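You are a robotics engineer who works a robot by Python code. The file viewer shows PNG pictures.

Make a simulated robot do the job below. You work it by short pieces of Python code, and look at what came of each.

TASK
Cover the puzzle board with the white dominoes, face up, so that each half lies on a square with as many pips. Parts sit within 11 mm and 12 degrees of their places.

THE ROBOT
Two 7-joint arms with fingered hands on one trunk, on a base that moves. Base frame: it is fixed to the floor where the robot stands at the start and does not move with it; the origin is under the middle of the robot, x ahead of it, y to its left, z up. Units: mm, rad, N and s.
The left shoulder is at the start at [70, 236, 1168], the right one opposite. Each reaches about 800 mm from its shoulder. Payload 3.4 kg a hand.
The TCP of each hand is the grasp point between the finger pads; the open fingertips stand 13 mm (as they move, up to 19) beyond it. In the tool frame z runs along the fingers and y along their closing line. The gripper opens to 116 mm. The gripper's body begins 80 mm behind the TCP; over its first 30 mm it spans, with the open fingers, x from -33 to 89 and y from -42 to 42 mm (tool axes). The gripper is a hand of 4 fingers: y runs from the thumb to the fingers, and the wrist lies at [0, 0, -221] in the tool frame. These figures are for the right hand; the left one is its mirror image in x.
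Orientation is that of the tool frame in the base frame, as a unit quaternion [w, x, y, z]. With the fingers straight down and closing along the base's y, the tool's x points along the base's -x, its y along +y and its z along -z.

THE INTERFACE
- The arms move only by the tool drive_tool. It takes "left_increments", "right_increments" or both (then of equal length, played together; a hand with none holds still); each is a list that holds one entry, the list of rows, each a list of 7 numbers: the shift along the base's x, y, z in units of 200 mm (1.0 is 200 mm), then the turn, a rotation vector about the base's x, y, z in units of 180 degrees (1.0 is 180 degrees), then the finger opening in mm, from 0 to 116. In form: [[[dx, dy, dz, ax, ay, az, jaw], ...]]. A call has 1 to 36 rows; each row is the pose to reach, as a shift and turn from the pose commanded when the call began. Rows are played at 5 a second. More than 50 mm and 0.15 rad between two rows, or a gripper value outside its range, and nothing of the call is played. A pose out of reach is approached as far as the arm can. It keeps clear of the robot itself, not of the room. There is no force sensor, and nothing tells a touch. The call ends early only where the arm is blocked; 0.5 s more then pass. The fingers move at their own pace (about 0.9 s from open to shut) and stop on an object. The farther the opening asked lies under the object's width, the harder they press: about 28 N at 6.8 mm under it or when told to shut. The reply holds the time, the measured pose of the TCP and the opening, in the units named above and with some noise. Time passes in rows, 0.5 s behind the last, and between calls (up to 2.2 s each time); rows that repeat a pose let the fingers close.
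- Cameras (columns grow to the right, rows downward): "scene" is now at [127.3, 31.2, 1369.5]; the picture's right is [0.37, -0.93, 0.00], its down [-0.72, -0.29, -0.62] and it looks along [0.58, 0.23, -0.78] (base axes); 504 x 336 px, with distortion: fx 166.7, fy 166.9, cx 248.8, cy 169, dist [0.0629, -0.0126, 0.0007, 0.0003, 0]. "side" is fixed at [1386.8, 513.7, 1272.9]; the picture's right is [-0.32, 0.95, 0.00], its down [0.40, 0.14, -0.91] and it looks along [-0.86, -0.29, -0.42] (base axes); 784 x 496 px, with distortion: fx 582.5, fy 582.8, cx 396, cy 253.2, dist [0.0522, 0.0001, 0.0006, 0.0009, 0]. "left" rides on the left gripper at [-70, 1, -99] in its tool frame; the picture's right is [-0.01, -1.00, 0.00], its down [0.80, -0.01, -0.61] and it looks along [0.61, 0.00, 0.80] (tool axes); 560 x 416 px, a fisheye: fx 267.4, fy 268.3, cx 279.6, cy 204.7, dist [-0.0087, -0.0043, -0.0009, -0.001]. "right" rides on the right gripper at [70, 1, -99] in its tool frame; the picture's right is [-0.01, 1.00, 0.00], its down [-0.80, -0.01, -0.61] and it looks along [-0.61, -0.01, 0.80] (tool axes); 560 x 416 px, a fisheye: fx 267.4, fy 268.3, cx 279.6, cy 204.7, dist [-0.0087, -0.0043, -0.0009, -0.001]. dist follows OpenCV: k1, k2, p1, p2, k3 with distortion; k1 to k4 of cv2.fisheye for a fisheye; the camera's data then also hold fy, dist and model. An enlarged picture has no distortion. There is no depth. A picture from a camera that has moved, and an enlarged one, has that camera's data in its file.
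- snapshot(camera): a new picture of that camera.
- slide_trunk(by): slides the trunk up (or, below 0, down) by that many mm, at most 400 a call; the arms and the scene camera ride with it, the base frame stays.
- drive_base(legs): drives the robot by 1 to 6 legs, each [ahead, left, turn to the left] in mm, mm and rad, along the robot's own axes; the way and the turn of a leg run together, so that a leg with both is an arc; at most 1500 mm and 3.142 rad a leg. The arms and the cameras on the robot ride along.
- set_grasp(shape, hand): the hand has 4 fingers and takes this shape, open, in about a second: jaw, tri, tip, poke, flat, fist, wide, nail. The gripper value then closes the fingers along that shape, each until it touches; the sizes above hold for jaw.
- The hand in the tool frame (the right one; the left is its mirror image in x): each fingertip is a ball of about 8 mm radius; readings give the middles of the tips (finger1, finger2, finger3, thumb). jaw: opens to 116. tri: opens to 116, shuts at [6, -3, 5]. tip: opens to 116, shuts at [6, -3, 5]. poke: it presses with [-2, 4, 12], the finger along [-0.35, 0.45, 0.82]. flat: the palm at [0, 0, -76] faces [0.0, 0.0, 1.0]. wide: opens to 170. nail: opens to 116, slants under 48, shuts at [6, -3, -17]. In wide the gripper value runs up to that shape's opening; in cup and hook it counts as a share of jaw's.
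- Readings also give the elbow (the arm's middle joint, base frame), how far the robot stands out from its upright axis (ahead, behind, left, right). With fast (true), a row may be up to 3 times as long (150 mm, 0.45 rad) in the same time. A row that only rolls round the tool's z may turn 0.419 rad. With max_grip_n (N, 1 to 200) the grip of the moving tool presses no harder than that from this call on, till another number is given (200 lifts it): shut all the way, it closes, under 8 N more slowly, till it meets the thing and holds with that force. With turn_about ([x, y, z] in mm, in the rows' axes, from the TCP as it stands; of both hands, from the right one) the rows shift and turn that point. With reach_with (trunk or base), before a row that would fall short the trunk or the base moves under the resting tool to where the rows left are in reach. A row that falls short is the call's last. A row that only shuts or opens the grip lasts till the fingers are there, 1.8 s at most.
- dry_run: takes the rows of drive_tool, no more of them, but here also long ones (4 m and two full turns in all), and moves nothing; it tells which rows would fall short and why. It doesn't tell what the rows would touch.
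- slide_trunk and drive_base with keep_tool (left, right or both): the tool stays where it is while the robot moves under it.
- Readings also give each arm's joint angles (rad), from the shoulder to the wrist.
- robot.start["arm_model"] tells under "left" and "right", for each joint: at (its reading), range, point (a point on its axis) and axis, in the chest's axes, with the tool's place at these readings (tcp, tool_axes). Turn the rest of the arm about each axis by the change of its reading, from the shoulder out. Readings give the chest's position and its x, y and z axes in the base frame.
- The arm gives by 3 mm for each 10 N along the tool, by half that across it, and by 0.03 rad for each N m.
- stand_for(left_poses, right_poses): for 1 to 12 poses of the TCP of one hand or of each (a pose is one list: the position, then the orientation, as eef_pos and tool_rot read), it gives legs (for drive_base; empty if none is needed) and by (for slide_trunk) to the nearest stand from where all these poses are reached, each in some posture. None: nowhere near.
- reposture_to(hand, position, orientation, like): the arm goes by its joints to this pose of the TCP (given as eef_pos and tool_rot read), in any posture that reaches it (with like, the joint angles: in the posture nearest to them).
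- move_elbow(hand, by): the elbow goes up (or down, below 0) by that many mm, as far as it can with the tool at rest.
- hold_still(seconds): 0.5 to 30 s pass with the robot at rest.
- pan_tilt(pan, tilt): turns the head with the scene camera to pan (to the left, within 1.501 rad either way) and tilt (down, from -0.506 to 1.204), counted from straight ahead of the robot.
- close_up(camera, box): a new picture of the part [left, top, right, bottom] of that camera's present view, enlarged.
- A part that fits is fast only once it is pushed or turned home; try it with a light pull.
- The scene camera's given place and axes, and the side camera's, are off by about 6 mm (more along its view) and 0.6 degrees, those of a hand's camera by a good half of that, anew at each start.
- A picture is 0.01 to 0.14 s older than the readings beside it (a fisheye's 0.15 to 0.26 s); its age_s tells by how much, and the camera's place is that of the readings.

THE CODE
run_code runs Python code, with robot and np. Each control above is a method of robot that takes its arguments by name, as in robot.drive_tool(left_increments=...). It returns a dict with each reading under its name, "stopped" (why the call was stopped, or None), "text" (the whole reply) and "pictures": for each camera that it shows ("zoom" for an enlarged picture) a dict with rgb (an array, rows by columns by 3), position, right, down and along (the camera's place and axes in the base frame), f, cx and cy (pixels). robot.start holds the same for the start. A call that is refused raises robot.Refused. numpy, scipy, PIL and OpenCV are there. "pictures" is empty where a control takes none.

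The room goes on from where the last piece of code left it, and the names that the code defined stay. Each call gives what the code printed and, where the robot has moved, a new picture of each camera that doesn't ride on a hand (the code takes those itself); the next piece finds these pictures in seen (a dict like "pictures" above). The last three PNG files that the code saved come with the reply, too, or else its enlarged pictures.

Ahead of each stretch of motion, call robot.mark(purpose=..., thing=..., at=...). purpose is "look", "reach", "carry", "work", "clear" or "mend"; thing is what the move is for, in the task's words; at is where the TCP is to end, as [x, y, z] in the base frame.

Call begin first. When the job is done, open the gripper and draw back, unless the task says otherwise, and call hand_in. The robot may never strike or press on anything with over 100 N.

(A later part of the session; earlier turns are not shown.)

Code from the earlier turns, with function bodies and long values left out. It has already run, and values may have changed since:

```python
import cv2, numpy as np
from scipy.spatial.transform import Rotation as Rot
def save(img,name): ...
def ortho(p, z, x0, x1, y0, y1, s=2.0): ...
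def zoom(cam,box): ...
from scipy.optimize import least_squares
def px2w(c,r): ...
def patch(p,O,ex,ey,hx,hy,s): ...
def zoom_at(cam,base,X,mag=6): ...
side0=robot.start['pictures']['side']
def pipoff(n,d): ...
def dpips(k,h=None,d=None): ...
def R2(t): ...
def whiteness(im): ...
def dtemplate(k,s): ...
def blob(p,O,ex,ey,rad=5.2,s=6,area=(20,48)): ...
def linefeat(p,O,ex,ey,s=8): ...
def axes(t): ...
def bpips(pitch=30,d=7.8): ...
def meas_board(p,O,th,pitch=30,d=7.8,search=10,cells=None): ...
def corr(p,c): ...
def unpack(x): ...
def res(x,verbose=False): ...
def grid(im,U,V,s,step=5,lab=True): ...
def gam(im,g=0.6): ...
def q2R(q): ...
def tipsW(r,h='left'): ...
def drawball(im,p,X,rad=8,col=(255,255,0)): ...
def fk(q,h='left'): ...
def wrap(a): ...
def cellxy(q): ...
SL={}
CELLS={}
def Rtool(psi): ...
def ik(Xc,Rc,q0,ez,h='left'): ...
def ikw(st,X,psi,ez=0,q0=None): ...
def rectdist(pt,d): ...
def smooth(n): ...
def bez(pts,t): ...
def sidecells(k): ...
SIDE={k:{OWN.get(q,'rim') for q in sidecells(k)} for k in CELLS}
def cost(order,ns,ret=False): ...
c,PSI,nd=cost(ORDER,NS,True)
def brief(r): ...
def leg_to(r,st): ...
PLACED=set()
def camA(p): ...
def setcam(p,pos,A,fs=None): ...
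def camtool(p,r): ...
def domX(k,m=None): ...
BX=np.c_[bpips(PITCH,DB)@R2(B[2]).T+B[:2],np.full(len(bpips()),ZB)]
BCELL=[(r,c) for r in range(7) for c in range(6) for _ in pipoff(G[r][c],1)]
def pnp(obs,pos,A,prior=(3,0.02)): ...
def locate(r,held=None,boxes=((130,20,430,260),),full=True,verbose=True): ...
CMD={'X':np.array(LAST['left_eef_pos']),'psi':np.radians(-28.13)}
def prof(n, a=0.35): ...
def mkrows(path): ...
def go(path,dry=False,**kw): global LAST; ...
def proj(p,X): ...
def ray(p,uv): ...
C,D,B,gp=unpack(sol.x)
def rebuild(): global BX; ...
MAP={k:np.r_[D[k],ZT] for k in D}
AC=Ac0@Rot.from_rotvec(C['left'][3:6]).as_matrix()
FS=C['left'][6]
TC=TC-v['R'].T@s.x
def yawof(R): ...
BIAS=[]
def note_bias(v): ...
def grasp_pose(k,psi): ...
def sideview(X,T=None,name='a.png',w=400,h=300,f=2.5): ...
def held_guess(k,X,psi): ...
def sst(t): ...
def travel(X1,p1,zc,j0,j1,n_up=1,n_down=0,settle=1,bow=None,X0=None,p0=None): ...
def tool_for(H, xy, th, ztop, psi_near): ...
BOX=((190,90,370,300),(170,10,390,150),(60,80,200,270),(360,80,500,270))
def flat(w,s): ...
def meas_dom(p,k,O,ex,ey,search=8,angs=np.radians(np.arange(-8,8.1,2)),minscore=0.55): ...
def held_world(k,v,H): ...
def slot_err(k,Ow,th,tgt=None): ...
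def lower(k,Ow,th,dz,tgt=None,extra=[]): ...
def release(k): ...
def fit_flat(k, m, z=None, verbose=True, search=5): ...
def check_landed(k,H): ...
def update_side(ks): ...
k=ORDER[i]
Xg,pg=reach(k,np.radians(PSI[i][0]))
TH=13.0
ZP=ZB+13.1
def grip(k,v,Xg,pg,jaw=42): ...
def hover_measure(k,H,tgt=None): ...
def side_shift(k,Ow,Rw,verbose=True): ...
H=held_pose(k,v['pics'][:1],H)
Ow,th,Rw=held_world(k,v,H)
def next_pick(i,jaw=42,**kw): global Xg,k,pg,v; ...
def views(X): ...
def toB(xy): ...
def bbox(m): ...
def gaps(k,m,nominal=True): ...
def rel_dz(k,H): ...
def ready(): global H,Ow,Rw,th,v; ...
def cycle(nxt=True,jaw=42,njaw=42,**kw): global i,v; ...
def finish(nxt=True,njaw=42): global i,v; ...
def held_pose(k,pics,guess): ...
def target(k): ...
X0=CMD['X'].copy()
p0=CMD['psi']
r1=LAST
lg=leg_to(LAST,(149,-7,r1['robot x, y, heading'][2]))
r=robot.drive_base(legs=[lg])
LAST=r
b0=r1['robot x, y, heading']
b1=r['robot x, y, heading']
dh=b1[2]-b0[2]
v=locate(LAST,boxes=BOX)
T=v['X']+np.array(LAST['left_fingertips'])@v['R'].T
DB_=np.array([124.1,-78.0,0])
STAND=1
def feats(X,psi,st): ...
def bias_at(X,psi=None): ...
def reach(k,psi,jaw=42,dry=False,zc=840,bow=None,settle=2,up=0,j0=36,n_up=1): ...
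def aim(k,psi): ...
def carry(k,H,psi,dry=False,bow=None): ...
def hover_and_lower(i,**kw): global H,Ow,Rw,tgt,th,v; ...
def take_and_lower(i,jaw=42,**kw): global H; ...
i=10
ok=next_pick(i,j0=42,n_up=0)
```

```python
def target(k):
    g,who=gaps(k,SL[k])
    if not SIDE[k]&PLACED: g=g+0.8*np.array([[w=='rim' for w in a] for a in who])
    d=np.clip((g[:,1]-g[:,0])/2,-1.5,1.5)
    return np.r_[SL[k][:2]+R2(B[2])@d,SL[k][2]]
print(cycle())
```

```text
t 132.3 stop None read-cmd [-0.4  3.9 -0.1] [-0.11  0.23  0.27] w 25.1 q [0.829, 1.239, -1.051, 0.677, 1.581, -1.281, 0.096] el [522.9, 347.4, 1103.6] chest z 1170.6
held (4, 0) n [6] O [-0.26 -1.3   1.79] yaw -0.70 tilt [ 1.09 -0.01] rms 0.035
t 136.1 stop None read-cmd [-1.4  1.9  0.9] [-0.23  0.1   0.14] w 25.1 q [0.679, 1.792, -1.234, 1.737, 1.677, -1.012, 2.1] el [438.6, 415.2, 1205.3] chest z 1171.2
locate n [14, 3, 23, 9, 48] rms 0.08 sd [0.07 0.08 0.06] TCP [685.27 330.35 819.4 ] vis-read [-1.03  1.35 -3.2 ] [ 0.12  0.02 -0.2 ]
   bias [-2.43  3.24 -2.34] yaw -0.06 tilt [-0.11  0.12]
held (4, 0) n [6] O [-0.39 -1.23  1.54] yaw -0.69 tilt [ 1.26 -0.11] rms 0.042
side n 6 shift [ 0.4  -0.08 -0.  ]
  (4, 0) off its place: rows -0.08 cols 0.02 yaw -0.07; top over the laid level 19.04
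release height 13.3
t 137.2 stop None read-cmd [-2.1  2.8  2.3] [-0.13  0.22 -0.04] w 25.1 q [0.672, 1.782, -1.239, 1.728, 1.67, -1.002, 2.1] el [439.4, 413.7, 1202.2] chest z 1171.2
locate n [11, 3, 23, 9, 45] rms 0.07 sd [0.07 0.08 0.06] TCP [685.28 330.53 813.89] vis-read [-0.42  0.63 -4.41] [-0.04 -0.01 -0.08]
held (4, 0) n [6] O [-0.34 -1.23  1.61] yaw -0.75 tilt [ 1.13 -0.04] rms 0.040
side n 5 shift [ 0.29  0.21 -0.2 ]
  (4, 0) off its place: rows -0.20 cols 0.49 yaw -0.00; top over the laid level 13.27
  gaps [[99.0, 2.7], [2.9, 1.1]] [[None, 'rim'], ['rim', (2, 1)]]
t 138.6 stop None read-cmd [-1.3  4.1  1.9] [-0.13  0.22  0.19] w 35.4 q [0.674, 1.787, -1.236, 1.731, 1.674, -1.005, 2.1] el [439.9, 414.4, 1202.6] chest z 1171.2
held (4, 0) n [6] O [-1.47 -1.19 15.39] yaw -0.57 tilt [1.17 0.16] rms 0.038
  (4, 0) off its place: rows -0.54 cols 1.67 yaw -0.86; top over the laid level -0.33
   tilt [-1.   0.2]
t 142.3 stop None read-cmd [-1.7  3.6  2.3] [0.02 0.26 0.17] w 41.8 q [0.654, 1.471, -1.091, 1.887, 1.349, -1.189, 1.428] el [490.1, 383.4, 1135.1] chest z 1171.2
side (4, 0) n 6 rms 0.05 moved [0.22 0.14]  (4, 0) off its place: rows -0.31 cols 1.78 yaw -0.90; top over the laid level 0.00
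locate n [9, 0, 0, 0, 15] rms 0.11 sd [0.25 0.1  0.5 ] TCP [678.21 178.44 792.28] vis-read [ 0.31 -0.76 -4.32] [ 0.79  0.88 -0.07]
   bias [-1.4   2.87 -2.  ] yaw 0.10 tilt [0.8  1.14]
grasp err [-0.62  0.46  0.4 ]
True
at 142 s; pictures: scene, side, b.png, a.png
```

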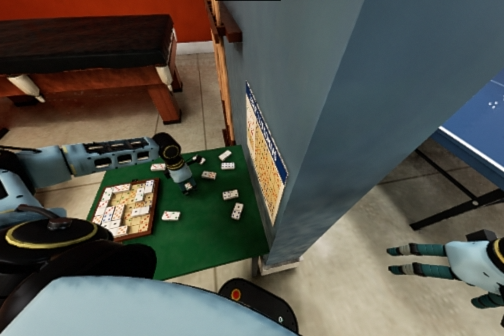

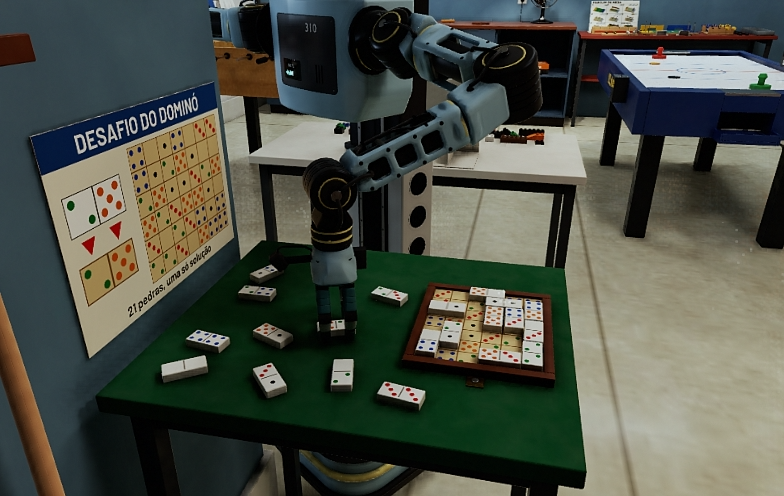

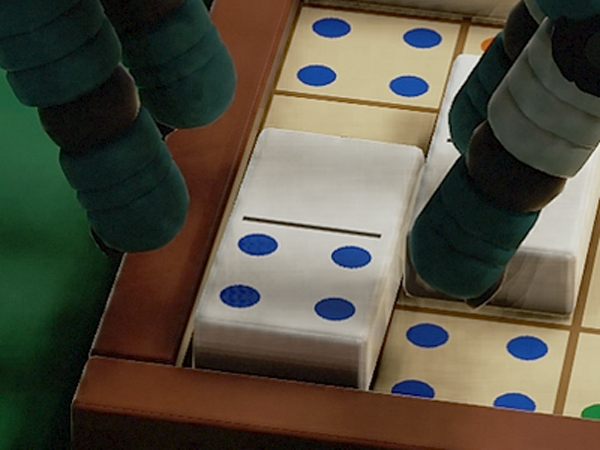

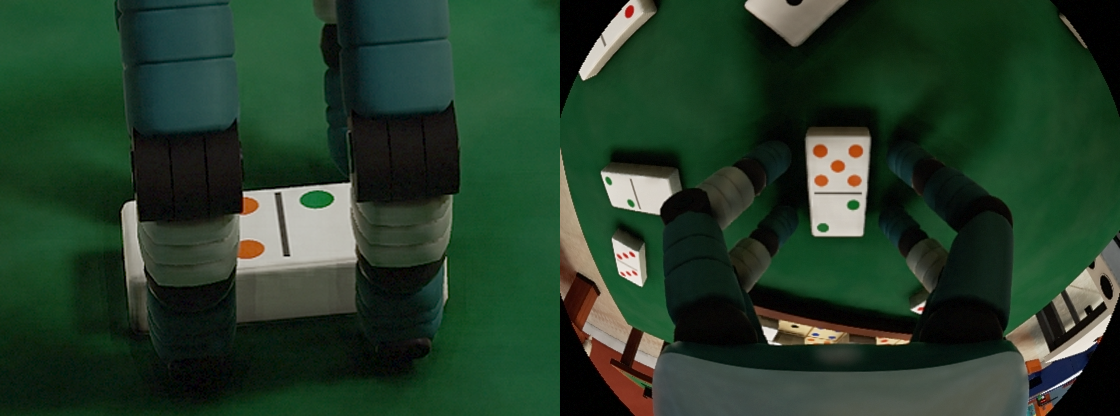

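```python
def aim(k,psi):
    t=target(k)
    if SIDE[k]&PLACED: t=t+np.r_[(Rtool(psi)@[0.5,0.15,0])[:2],np.radians(-0.3)]
    return t
def pnp(obs,pos,A,prior=(3,0.003)):
    def f(x):
        A2=A@Rot.from_rotvec(x[3:]).as_matrix();o=[]
        for p,X,uv in obs:
            q=setcam(p,pos+x[:3],A2,FS);o.append(((proj(q,X)-uv)/p['f']*((X-q['position'])@q['along'])[:,None]).ravel()/0.2)
        return np.r_[np.concatenate(o),x[:3]/prior[0],x[3:]/prior[1]]
    s=least_squares(f,np.zeros(6),x_scale=[1,1,1,.005,.005,.005],loss='soft_l1',f_scale=1.5)
    return pos+s.x[:3],A@Rot.from_rotvec(s.x[3:]).as_matrix(),np.median(np.abs(s.fun[:-6]))*0.2*1.48,np.sqrt(np.diag(np.linalg.inv(s.jac.T@s.jac)))
print(cycle())
```

```text
t 143.7 stop None read-cmd [-2.6  2.4  2.6] [0.02 0.26 0.17] w 25.0 q [0.653, 1.47, -1.091, 1.887, 1.347, -1.187, 1.428] el [486.0, 385.2, 1137.7] chest z 1171.2
held (2, 5) n [9] O [-0.81 -0.54  2.49] yaw -0.55 tilt [0.68 0.25] rms 0.040
t 146.0 stop None read-cmd [-0.9  1.8  3.4] [0.   0.   0.36] w 25.1 q [0.667, 1.915, -1.347, 1.667, 1.834, -0.918, 0.293] el [418.6, 419.2, 1224.7] chest z 1168.7
locate n [7, 18, 0, 18, 43] rms 0.10 sd [0.1  0.12 0.11] TCP [665.57 401.44 820.95] vis-read [ 1.27  0.64 -4.85] [ 0.06  0.03 -0.12]
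   bias [ 0.32  2.45 -1.43] yaw 0.24 tilt [0.06 0.03]
held (2, 5) n [7] O [-0.64 -0.47  2.65] yaw -1.02 tilt [0.5  0.58] rms 0.038
side n 1 shift [-0.25  1.16  0.19]
  (2, 5) off its place: rows 1.05 cols -0.28 yaw 0.71; top over the laid level 19.67
release height 12.1
t 147.1 stop None read-cmd [-1.  3.  1.] [0.   0.   0.18] w 25.1 q [0.661, 1.901, -1.361, 1.658, 1.831, -0.899, 0.278] el [418.9, 421.1, 1221.1] chest z 1168.7
locate n [6, 12, 0, 21, 42] rms 0.08 sd [0.1  0.11 0.12] TCP [663.36 403.23 812.76] vis-read [ 0.16  1.13 -3.14] [ 0.08  0.17 -0.25]
held (2, 5) n [7] O [-0.63 -0.47  2.68] yaw -1.03 tilt [0.47 0.57] rms 0.037
side n 4 shift [-0.12 -0.26  0.27]
  (2, 5) off its place: rows -0.97 cols 0.37 yaw -0.30; top over the laid level 11.53
  gaps [[99.0, 4.1], [3.3, 99.0]] [[None, (3, 5)], [(2, 1), None]]
t 148.8 stop None read-cmd [-1.   2.7  1.4] [0.08 0.08 0.02] w 35.2 q [0.661, 1.906, -1.358, 1.662, 1.833, -0.904, 0.276] el [417.3, 422.6, 1225.3] chest z 1168.7
held (2, 5) n [9] O [-2.27 -0.52 16.13] yaw -1.06 tilt [ 0.67 -0.11] rms 0.041
  (2, 5) off its place: rows -0.86 cols -0.03 yaw -0.53; top over the laid level -0.21
   tilt [-0.   0.6]
t 151.3 stop None read-cmd [-1.5  3.7  1.4] [ 0.08  0.24 -0.18] w 42.6 q [0.761, 1.314, -1.033, 1.093, 1.52, -1.262, 0.19] el [509.7, 359.6, 1111.2] chest z 1170.3
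side (2, 5) n 9 rms 0.05 moved [ 0.11 -0.05]  (2, 5) off its place: rows -0.76 cols -0.09 yaw -0.57; top over the laid level 0.00
locate n [8, 0, 0, 4, 14] rms 0.14 sd [0.28 0.3  0.31] TCP [800.31 326.3  791.29] vis-read [ 1.11  0.5  -4.31] [0.14 0.   0.13]
   bias [-0.34  4.22 -2.96] yaw -0.06 tilt [0.22 0.25]
grasp err [-0.85  1.   -0.58]
True
at 151 s; pictures: scene, side, b.png, a.png
```

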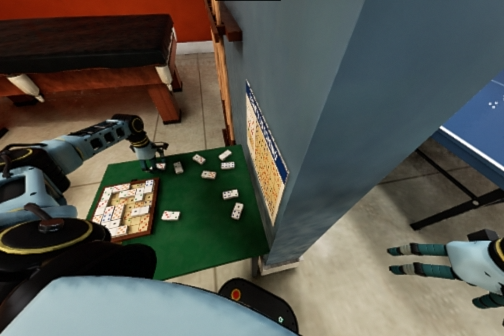

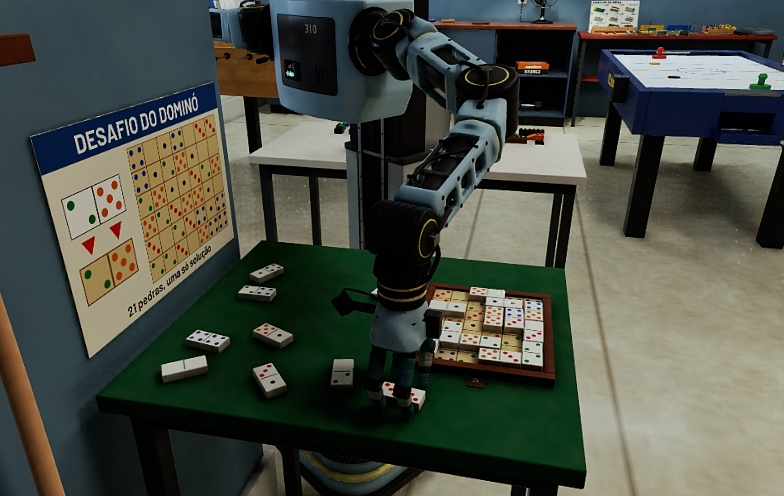

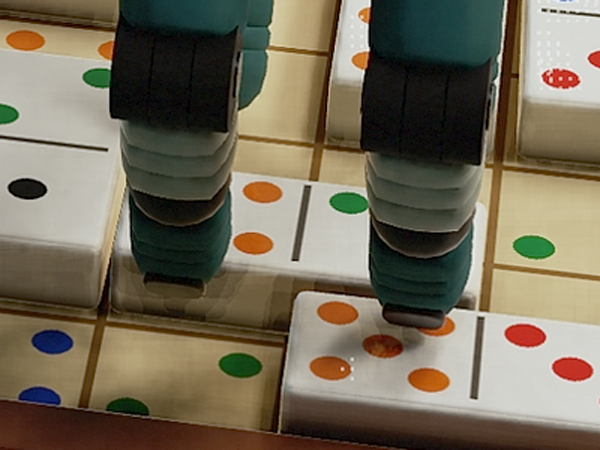

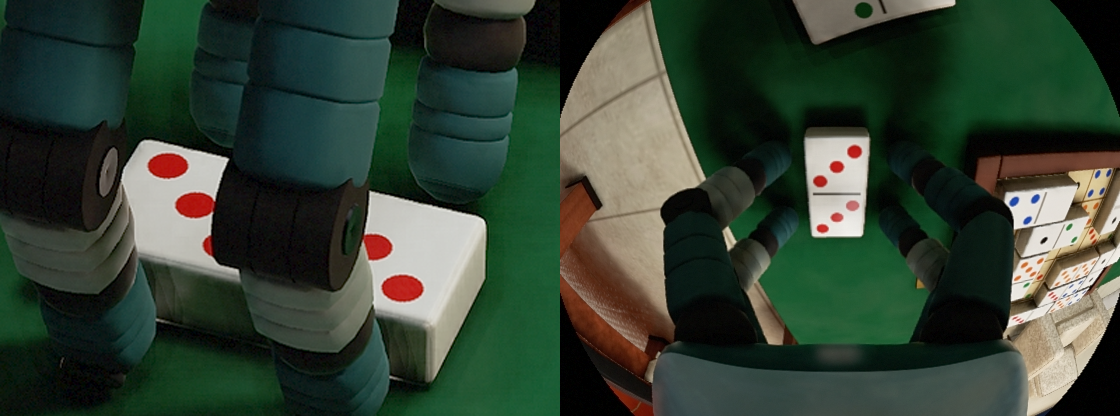

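```python
def line_len(p,O,ex,ey,s=12):
    im,ok,U,V=patch(p,O,ex,ey,2.5,12.6,s);w=whiteness(im)
    bg=np.median(np.hstack([w[:,:6],w[:,-6:]]),axis=1);c=w[:,w.shape[1]//2-3:w.shape[1]//2+4].mean(1)
    a=1-c/bg;a=np.clip((a/np.median(a)-0.3)/0.4,0,1);return a.sum()/s
def held_line(Hh): return line_len(setcam(zoom('left',BOX[0]),TC,AC,FS),Hh[0],Hh[1][:,0],Hh[1][:,1])
ok=take_and_lower(i);print(ok,'line',held_line(H));LINE0=held_line(H)
if ok: print(finish())
else: views(Ow)
```

```text
t 152.8 stop None read-cmd [-1.4  3.9  1.2] [ 0.08  0.24 -0.18] w 26.6 q [0.761, 1.316, -1.033, 1.093, 1.52, -1.262, 0.192] el [509.7, 359.6, 1111.2] chest z 1170.3
held (3, 3) n [8] O [-0.72 -0.54  2.94] yaw 0.93 tilt [ 0.55 -0.04] rms 0.096
t 157.0 stop None read-cmd [-1.4  4.   1.8] [ 0.12 -0.11  0.1 ] w 26.6 q [0.627, 2.176, -1.473, 2.307, 1.464, -0.709, -0.738] el [370.4, 417.0, 1278.0] chest z 1168.5
locate n [7, 1, 0, 23, 37] rms 0.11 sd [0.11 0.1  0.16] TCP [538.89 311.47 819.78] vis-read [-0.01 -1.63 -3.92] [ 0.   -0.01 -0.15]
   bias [-1.4   2.34 -2.1 ] yaw -0.04 tilt [ 0.13 -0.11]
held (3, 3) n [6] O [-0.56 -0.53  2.31] yaw 1.14 tilt [0.66 0.7 ] rms 0.039
side n 6 shift [ 0.16  0.63 -0.52]
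  (3, 3) off its place: rows 0.58 cols 1.62 yaw -0.25; top over the laid level 18.12
release height 4.2
t 158.2 stop None read-cmd [-1.8  4.   1.1] [ 0.12 -0.11 -0.14] w 26.6 q [0.653, 2.117, -1.531, 2.283, 1.389, -0.7, -0.686] el [376.8, 420.3, 1268.0] chest z 1172.0
locate n [6, 0, 0, 20, 33] rms 0.10 sd [0.12 0.12 0.18] TCP [538.66 310.29 805.5 ] vis-read [ 0.56 -1.11 -3.5 ] [ 0.    0.03 -0.13]
held (3, 3) n [6] O [-0.66 -0.54  2.17] yaw 1.15 tilt [0.76 0.72] rms 0.037
side n 6 shift [ 0.13  0.07 -0.27]
  (3, 3) off its place: rows 0.04 cols -0.07 yaw -0.24; top over the laid level 4.24
  gaps [[2.0, 2.7], [1.7, 99.0]] [['rim', (0, 1)], ['rim', None]]
True line 22.679377
t 159.7 stop None read-cmd [-1.9  3.5  0.9] [ 0.12 -0.11 -0.14] w 35.7 q [0.653, 2.128, -1.525, 2.288, 1.396, -0.703, -0.693] el [375.6, 421.9, 1268.6] chest z 1172.1
held (3, 3) n [8] O [-0.91 -0.39  8.01] yaw 1.20 tilt [0.53 0.28] rms 0.038
  (3, 3) off its place: rows 0.23 cols -0.32 yaw 0.13; top over the laid level 1.34
   tilt [-1.7 -0.3]
t 163.8 stop None read-cmd [-0.7  1.6  0.3] [-0.2  -0.16  0.24] w 41.8 q [1.103, 0.597, -1.115, 0.796, 1.176, -1.421, -1.787] el [581.8, 180.3, 1072.0] chest z 1169.3
side (3, 3) n 8 rms 0.04 moved [-0.55  0.05]  (3, 3) off its place: rows -0.31 cols -0.21 yaw -0.37; top over the laid level 0.00
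locate n [2, 0, 10, 0, 12] rms 0.05 sd [0.34 0.28 0.25] TCP [840.42  22.03 791.68] vis-read [ 0.12 -1.27 -2.92] [-0.04 -0.   -0.04]
   bias [-0.59  0.32 -2.59] yaw 0.20 tilt [-0.24 -0.16]
grasp err [-0.6   0.49 -0.2 ]
True
at 164 s; pictures: scene, side, b.png, a.png
```

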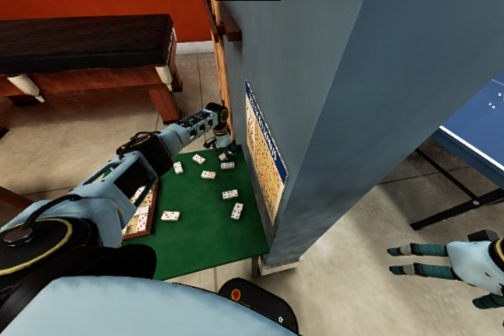

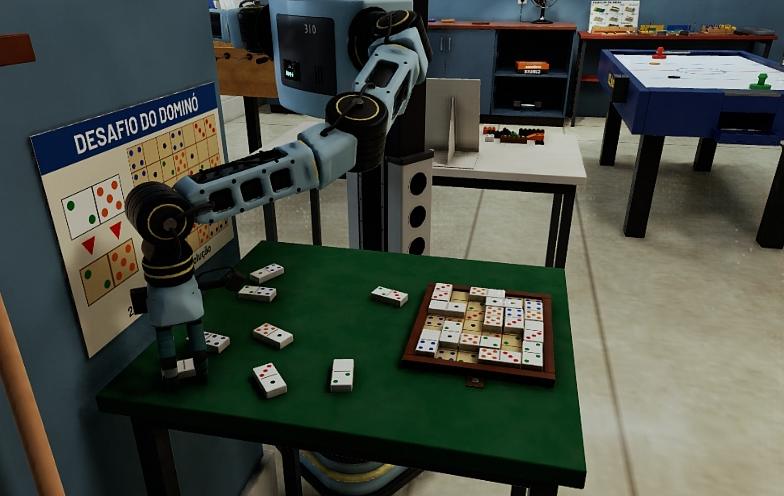

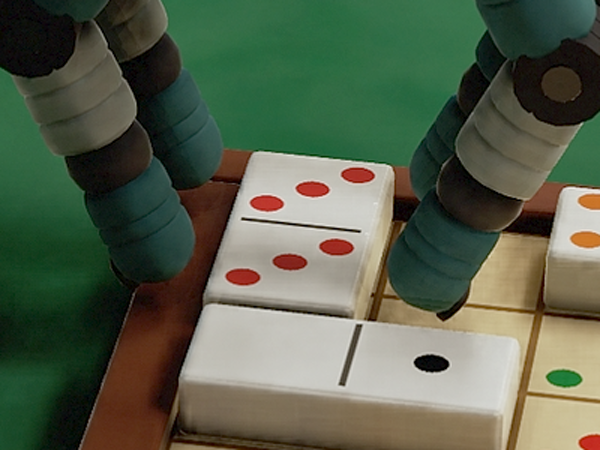

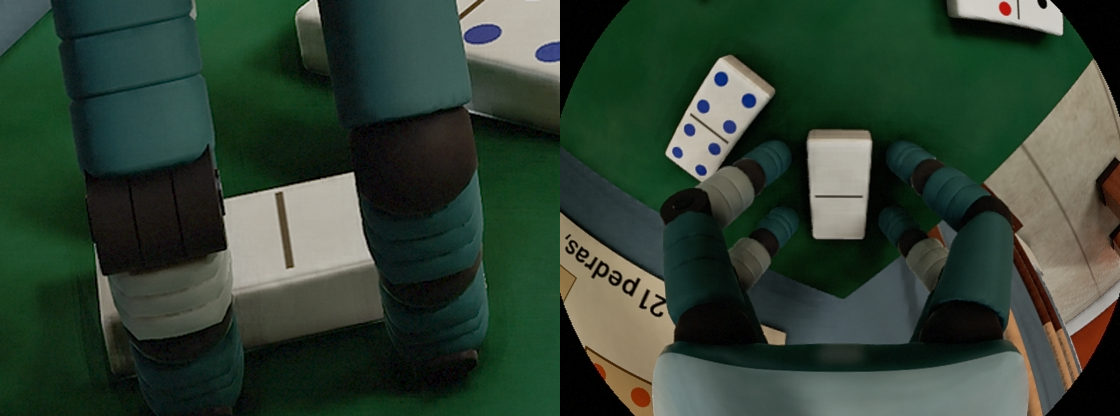

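```python
_held_pose=held_pose
def held_pose(k,pics,guess):
    Hh=_held_pose(k,pics,guess)
    if Hh is None or k!=(0,0): return Hh
    O,Rd=Hh;L=line_len(setcam(pics[0],TC,AC,FS),O,Rd[:,0],Rd[:,1]);O2=TC+(O-TC)*LINE0/L
    print('   line %.2f ->'%L,O2.round(2));return (O2 if abs(L/LINE0-1)<0.025 else O),Rd
ok=take_and_lower(i);print(ok);views(Ow);_=sideview(Ow,name='b.png',f=2)
```

```text
t 165.5 stop None read-cmd [-0.5  1.5  0.4] [-0.2  -0.16  0.24] w 24.4 q [1.103, 0.597, -1.115, 0.796, 1.176, -1.421, -1.785] el [581.8, 180.3, 1072.0] chest z 1169.3
held (0, 0) n [2] O [ 2.2  -0.13  3.09] yaw -0.27 tilt [-0. -0.] rms 0.000
   line 23.08 -> [ 0.89 -0.14  1.3 ]
t 169.8 stop None read-cmd [-0.7  3.9  1.3] [-0.12  0.11 -0.  ] w 24.4 q [0.634, 2.208, -1.538, 2.244, 1.548, -0.66, -0.92] el [363.0, 412.1, 1284.3] chest z 1171.0
locate n [9, 0, 5, 14, 31] rms 0.13 sd [0.11 0.15 0.11] TCP [534.72 342.23 817.8 ] vis-read [-0.78  0.13 -4.1 ] [-0.04  0.07 -0.08]
   bias [-1.48  3.98 -2.77] yaw -0.08 tilt [-0.17  0.18]
held (0, 0) n [2] O [ 0.97 -0.19  1.29] yaw -0.20 tilt [-0. -0.] rms 0.000
   line 22.65 -> [ 1.08 -0.19  1.45]
side n 2 shift [ 0.42 -0.82 -0.47]
  (0, 0) off its place: rows 0.84 cols 1.30 yaw -0.15; top over the laid level 17.06
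release height 13.4
t 170.8 stop None read-cmd [-1.6  3.3  1.9] [-0.23  0.1  -0.15] w 24.3 q [0.628, 2.196, -1.541, 2.244, 1.531, -0.653, -0.901] el [367.1, 415.1, 1281.1] chest z 1171.0
nothing seen
Traceback (most recent call last):
  File "code52", line 8, in <module>
    ok=take_and_lower(i);print(ok);views(Ow);_=sideview(Ow,name='b.png',f=2)
  File "code48", line 49, in take_and_lower
    return hover_and_lower(i,**kw)
  File "code48", line 44, in hover_and_lower
    return ready()
  File "code37", line 53, in ready
    v=locate(LAST,held=k,boxes=BOX);H=held_pose(k,v['pics'][:1],H);Ow,th,Rw=held_world(k,v,H);slot_err(k,Ow,th,tgt)
                                                  ~^^^^^^^^
TypeError: 'NoneType' object is not subscriptable
at 171 s; pictures: scene, side, 668_zoom.png, 669_zoom.png, 670_zoom.png
```

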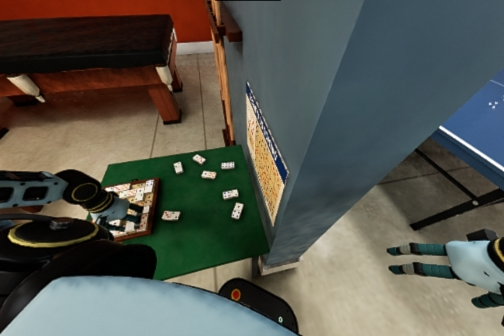

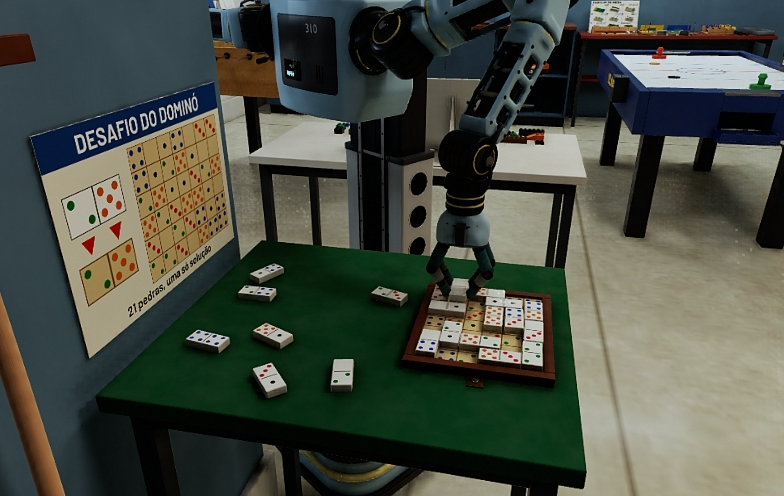

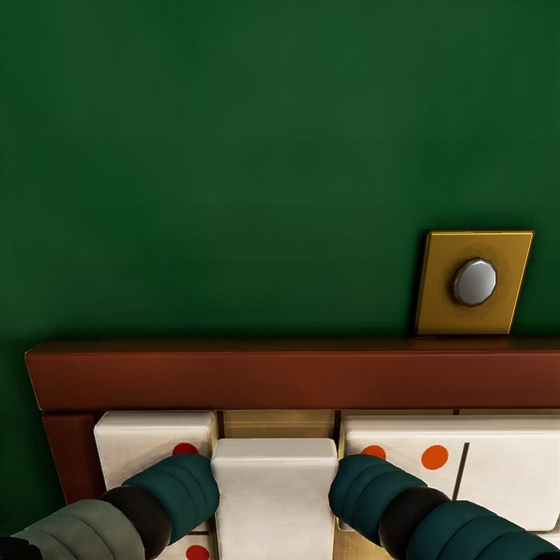

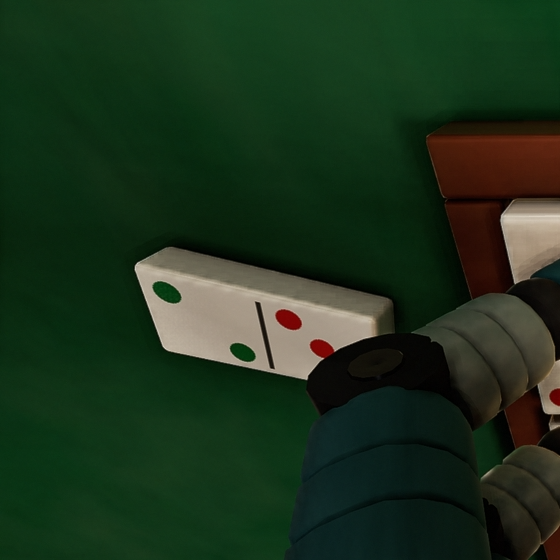

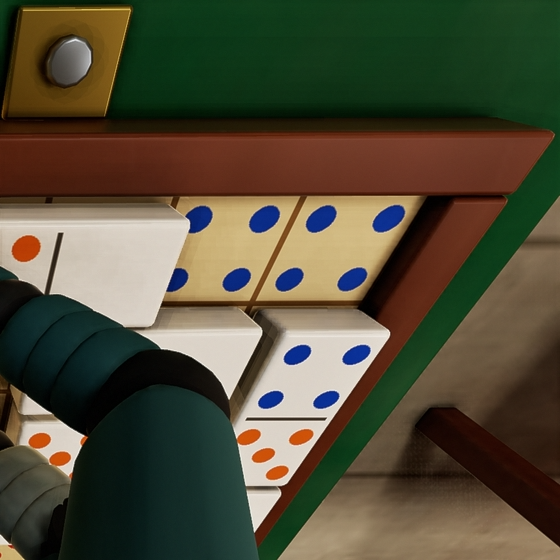

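```python
def locate(r,held=None,boxes=((130,20,430,260),),full=True,verbose=True):
    Rt=q2R(r['left_tool_rot']);pos=np.array(r['left_eef_pos'])+[0,0,-3.8]+Rt@TC;A=Rt@AC;pos0,A0=pos,A
    snap=robot.snapshot(camera='left')['pictures']['left']
    pics=[zoom('left',b) for b in boxes]+([snap] if full else [])
    for it in range(3):
        obs=[];n=[]
        for p in pics:
            q=setcam(p,pos,A,FS);H,W=p['rgb'].shape[:2];Xs=[];us=[]
            def inview(X):
                v=X-pos
                if v@A[:,2]<0.35*np.linalg.norm(v) or np.linalg.norm(v)>420: return False
                uv=proj(q,X)[0];return 0<uv[0]<W and 0<uv[1]<H
            for k,m in MAP.items():
                if k==held: continue
                O=np.array([m[0],m[1],m[3]]);X=domX(k);ex,ey=axes(m[2]);mm=None
                if it==0 and inview(O): mm=meas_dom(q,k,O,ex,ey,search=4,angs=[0],minscore=0.7)
                if mm:
                    for i,u in mm[1]: Xs.append(X[i]);us.append(u)
                    continue
                for Y0 in X[:-2]:
                    if inview(Y0):
                        Y=blob(q,Y0,ex,ey,area=(27,39))
                        if Y is not None: Xs.append(Y0);us.append(proj(q,Y)[0])
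                if it>0 and inview(O):
                    lf=linefeat(q,O,ex,ey)
                    if lf is not None and lf[1] is not None:
                        for Y0,a in zip(X[-2:],(-8,8)): Xs.append(Y0);us.append(proj(q,O+np.polyval(lf[0],lf[1]+a)*ex+(lf[1]+a)*ey)[0])
            cov={c for k in PLACED for c in CELLS[k]};ex,ey=axes(B[2])
            for X,c in zip(BX,BCELL):
                if c in cov or not inview(X): continue
                Y=blob(q,X,ex,ey,area=(27,42))
                if Y is not None: Xs.append(X);us.append(proj(q,Y)[0])
            n.append(len(Xs))
            if Xs: obs.append((p,np.array(Xs),np.array(us)))
        if not obs: print('nothing seen');return None
        pos,A,rms,sd_=pnp(obs,pos0,A0)
    Rv=A@AC.T;Xv=pos-Rv@TC
    if verbose: print('locate n',n,'rms %.2f'%rms,'sd',sd_[:3].round(2),'TCP',Xv.round(2),'vis-read',(Xv-r['left_eef_pos']).round(2),np.degrees(Rot.from_matrix(Rv@Rt.T).as_rotvec()).round(2))
    return dict(X=Xv,R=Rv,pos=pos,A=A,pics=pics,snap=snap,obs=obs,r=r,rms=rms,n=sum(n))
print(ready());views(Ow);_=sideview(Ow,name='b.png',f=2);save(gam(v['pics'][0]['rgb']),'c.png')
```

```text
locate n [12, 1, 5, 15, 38] rms 0.11 sd [0.09 0.14 0.09] TCP [534.77 339.5  814.13] vis-read [ 0.87 -0.7  -4.67] [ 0.03  0.09 -0.05]
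held (0, 0) n [2] O [ 1.08 -0.19  1.45] yaw -0.20 tilt [0. 0.] rms 0.000
   line 22.68 -> [ 1.11 -0.19  1.49]
side n 2 shift [ 0.11  0.   -0.16]
  (0, 0) off its place: rows 0.39 cols -0.57 yaw -0.13; top over the laid level 13.66
  gaps [[3.2, 1.4], [1.7, 3.1]] [['rim', (0, 1)], [(3, 3), (0, 5)]]
True
at 171 s; pictures: a.png, b.png, c.png
```

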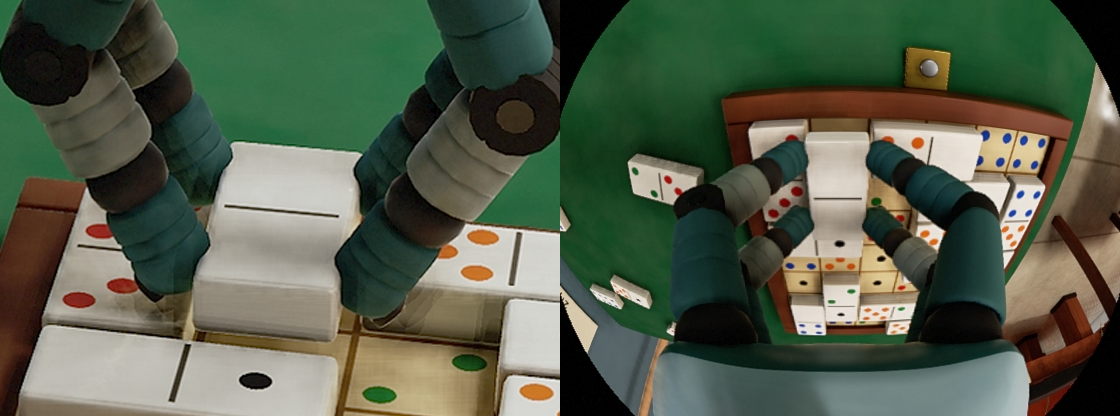

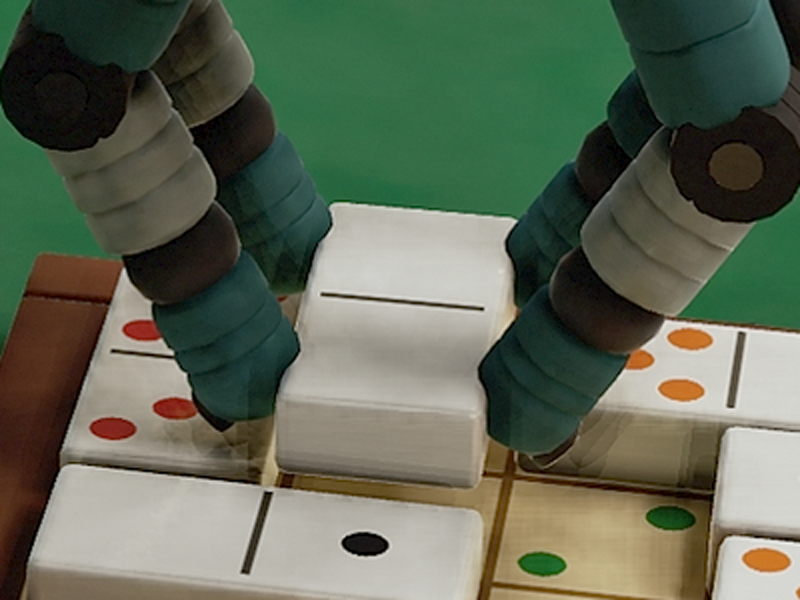

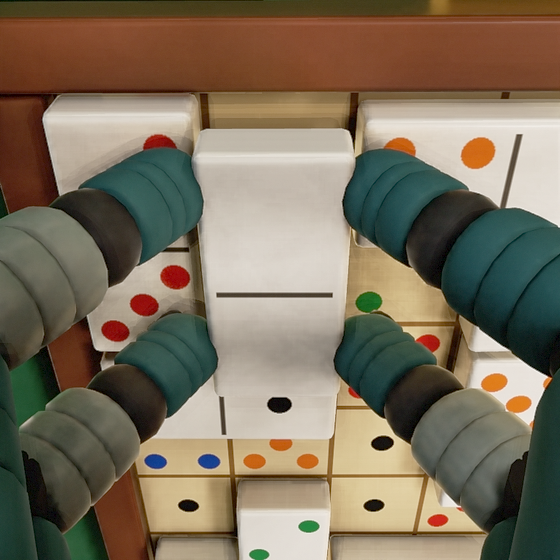

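```python
print(finish())
```

```text
t 172.5 stop None read-cmd [-1.4  2.7 -0.4] [-0.12  0.11 -0.15] w 35.3 q [0.63, 2.206, -1.538, 2.25, 1.538, -0.656, -0.908] el [361.4, 414.3, 1282.9] chest z 1171.0
held (0, 0) n [2] O [-0.01 -0.19 16.16] yaw -0.42 tilt [0. 0.] rms 0.000
   line 22.68 -> [ 0.   -0.19 16.17]
  (0, 0) off its place: rows -0.05 cols -0.72 yaw -0.23; top over the laid level -0.01
   tilt [0.2 0.2]
t 176.1 stop None read-cmd [-2.2  3.   0.9] [-0.11  0.02  0.29] w 41.7 q [0.742, 0.941, -1.213, 2.143, 0.997, -1.536, -0.318] el [534.5, 287.5, 1040.6] chest z 1169.5
side (0, 0) n 2 rms 0.00 moved [0.08 0.03]  (0, 0) off its place: rows 0.04 cols -0.70 yaw -0.12; top over the laid level 0.00
locate n [11, 2, 0, 0, 11] rms 0.11 sd [0.16 0.25 0.48] TCP [547.01 -20.56 790.89] vis-read [ 0.21 -2.76 -3.81] [-0.02 -0.12 -0.2 ]
   bias [-2.03  0.21 -2.89] yaw 0.09 tilt [-0.14 -0.1 ]
grasp err [-0.35  0.56 -0.99]
True
at 176 s; pictures: scene, side, b.png, a.png
```

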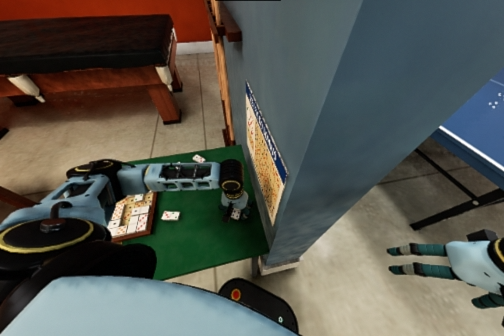

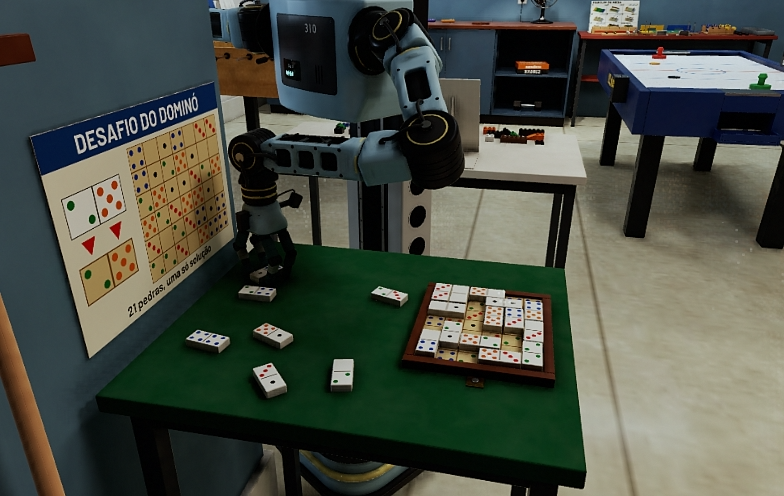

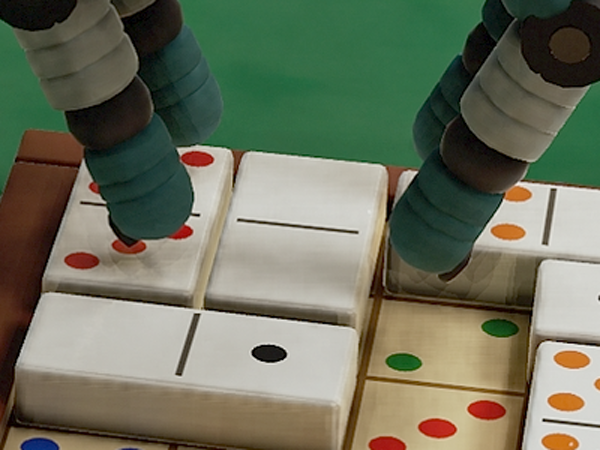

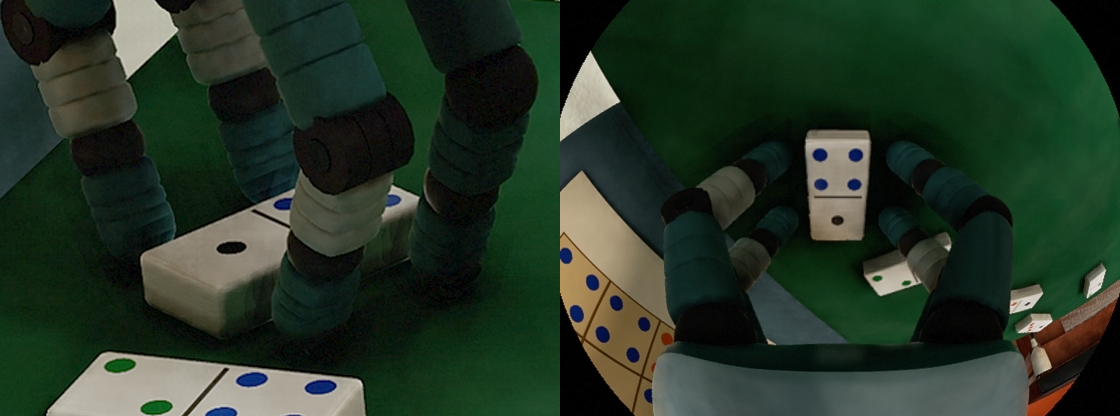

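```python
print(cycle())
```

```text
t 177.7 stop None read-cmd [-2.4  2.8  0.4] [-0.13 -0.09  0.38] w 24.8 q [0.745, 0.937, -1.213, 2.143, 0.998, -1.539, -0.318] el [534.8, 286.2, 1041.1] chest z 1169.5
held (1, 4) n [7] O [-0.82 -0.61  2.13] yaw 0.31 tilt [1.54 0.06] rms 0.057
t 180.8 stop None read-cmd [-0.7  3.2  0.6] [ 0.22  0.13 -0.  ] w 24.8 q [0.625, 1.953, -1.293, 1.983, 1.632, -0.881, -0.904] el [415.4, 418.6, 1238.2] chest z 1168.7
locate n [11, 12, 3, 36, 76] rms 0.08 sd [0.09 0.06 0.08] TCP [629.92 320.71 819.04] vis-read [ 0.72 -1.19 -3.66] [-0.1  -0.   -0.14]
   bias [-0.01  2.   -3.07] yaw -0.14 tilt [0.12 0.13]
held (1, 4) n [7] O [-0.63 -0.5   2.49] yaw 0.49 tilt [1.27 0.1 ] rms 0.046
side n 3 shift [ 0.29  0.6  -1.  ]
  (1, 4) off its place: rows 1.46 cols -0.04 yaw -0.32; top over the laid level 16.74
release height 12.3
t 181.9 stop None read-cmd [-1.1  4.1  0.1] [0.34 0.14 0.25] w 24.8 q [0.618, 1.95, -1.302, 1.984, 1.625, -0.871, -0.89] el [413.0, 419.2, 1232.0] chest z 1168.7
locate n [9, 12, 1, 33, 73] rms 0.09 sd [0.09 0.07 0.08] TCP [628.1  321.52 814.16] vis-read [ 0.7  -1.18 -3.64] [-0.08  0.01 -0.19]
held (1, 4) n [6] O [-0.58 -0.5   2.56] yaw 0.43 tilt [1.04 0.04] rms 0.044
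side n 6 shift [-0.08 -0.01  0.09]
  (1, 4) off its place: rows -0.65 cols 0.40 yaw 0.26; top over the laid level 12.87
  gaps [[2.1, 2.4], [2.5, 2.2]] [[(0, 1), (4, 0)], ['rim', (2, 1)]]
t 183.5 stop None read-cmd [-2.   3.9  0.5] [0.34 0.14 0.25] w 35.4 q [0.621, 1.957, -1.297, 1.99, 1.63, -0.876, -0.894] el [411.2, 417.3, 1236.5] chest z 1168.7
held (1, 4) n [7] O [ 1.21 -1.62 11.8 ] yaw 0.97 tilt [13.11  0.03] rms 0.042
  (1, 4) off its place: rows 1.77 cols 2.09 yaw -0.49; top over the laid level 5.94
   tilt [13.2  1.3]
HOLD landing
False
at 183 s; pictures: scene, side, b.png, a.png
```

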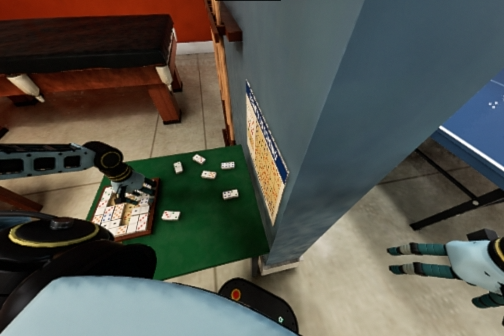

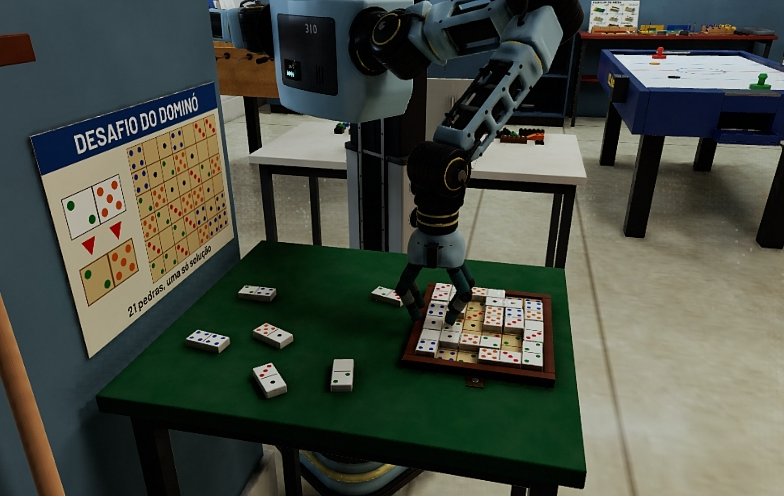

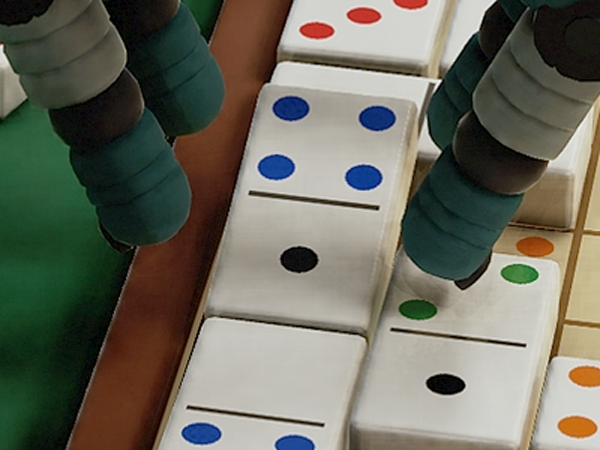

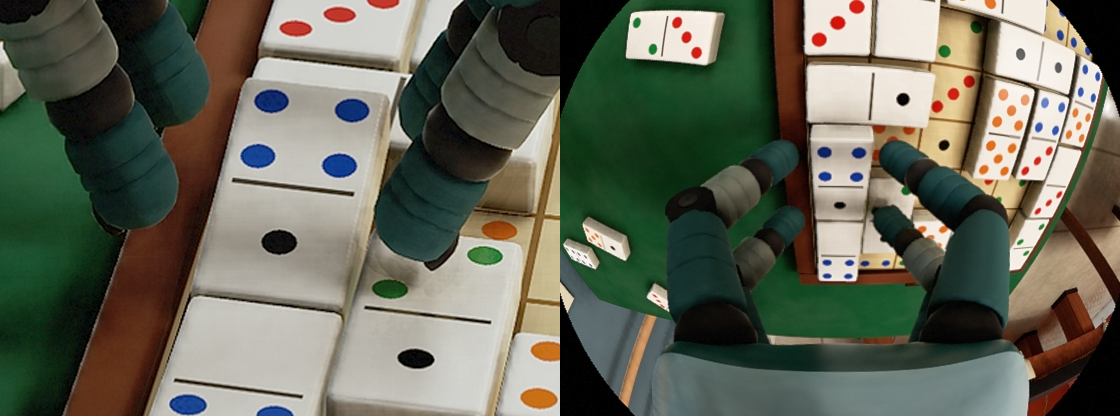

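```python
z1=zoom('left',(220,60,350,190));z2=zoom('left',(225,150,345,270))
save(np.hstack([gam(z1['rgb'],0.9),gam(z2['rgb'],0.9)]),'a.png')
p=zoom_at('side',side0,np.r_[SL[k][:2],ZP]);save(cv2.resize(gam(p['rgb'],0.8)[60:440,230:560],None,fx=2.6,fy=2.6,interpolation=cv2.INTER_CUBIC),'b.png')
scn=robot.snapshot(camera='scene')['pictures']['scene'];p=zoom_at('scene',scn,np.r_[SL[k][:2],ZP]);save(cv2.resize(gam(p['rgb'],0.8),None,fx=2,fy=2,interpolation=cv2.INTER_CUBIC),'c.png')
v=locate(LAST,held=k,boxes=BOX)
def free_pose(j,v,box):
    m=MAP[j];g=(v['R'].T@(np.r_[m[:2],ZP]-v['X']),v['R'].T@Rot.from_euler('z',m[2]).as_matrix())
    Hh=held_pose(j,[zoom('left',box)],g)
    if Hh is None: return None
    O=v['X']+v['R']@Hh[0];R_=v['R']@Hh[1];slot_err(j,O,np.arctan2(R_[1,0],R_[0,0]));print('   tilt',np.degrees(R_[:2,2]).round(1));return O,R_
free_pose((0,1),v,(230,40,400,150));free_pose((1,4),v,(190,60,370,280))
update_side([(4,0),(2,1)])
```

```text
locate n [8, 12, 1, 33, 74] rms 0.08 sd [0.09 0.07 0.08] TCP [628.08 321.58 816.52] vis-read [ 1.58 -0.92 -4.68] [-0.05  0.   -0.18]
held (0, 1) n [3] O [-43.27 -15.17  18.01] yaw -88.60 tilt [ 0.01 -1.05] rms 0.015
  (0, 1) off its place: rows 2.43 cols 0.30 yaw -1.01; top over the laid level -0.16
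   tilt [0.  0.8]
held (1, 4) n [7] O [ 1.21 -1.62 11.8 ] yaw 0.97 tilt [13.11  0.03] rms 0.042
  (1, 4) off its place: rows 1.76 cols 2.12 yaw -0.50; top over the laid level 5.91
   tilt [13.1  1.3]
side (4, 0) n 6 rms 0.05 moved [-0.01 -0.02]  (4, 0) off its place: rows -0.32 cols 1.76 yaw -0.90; top over the laid level 0.00
side (2, 1) n 4 rms 0.04 moved [-0.09  0.29]  (2, 1) off its place: rows -0.69 cols 0.68 yaw -0.45; top over the laid level 0.00
at 183 s; pictures: a.png, b.png, c.png
```

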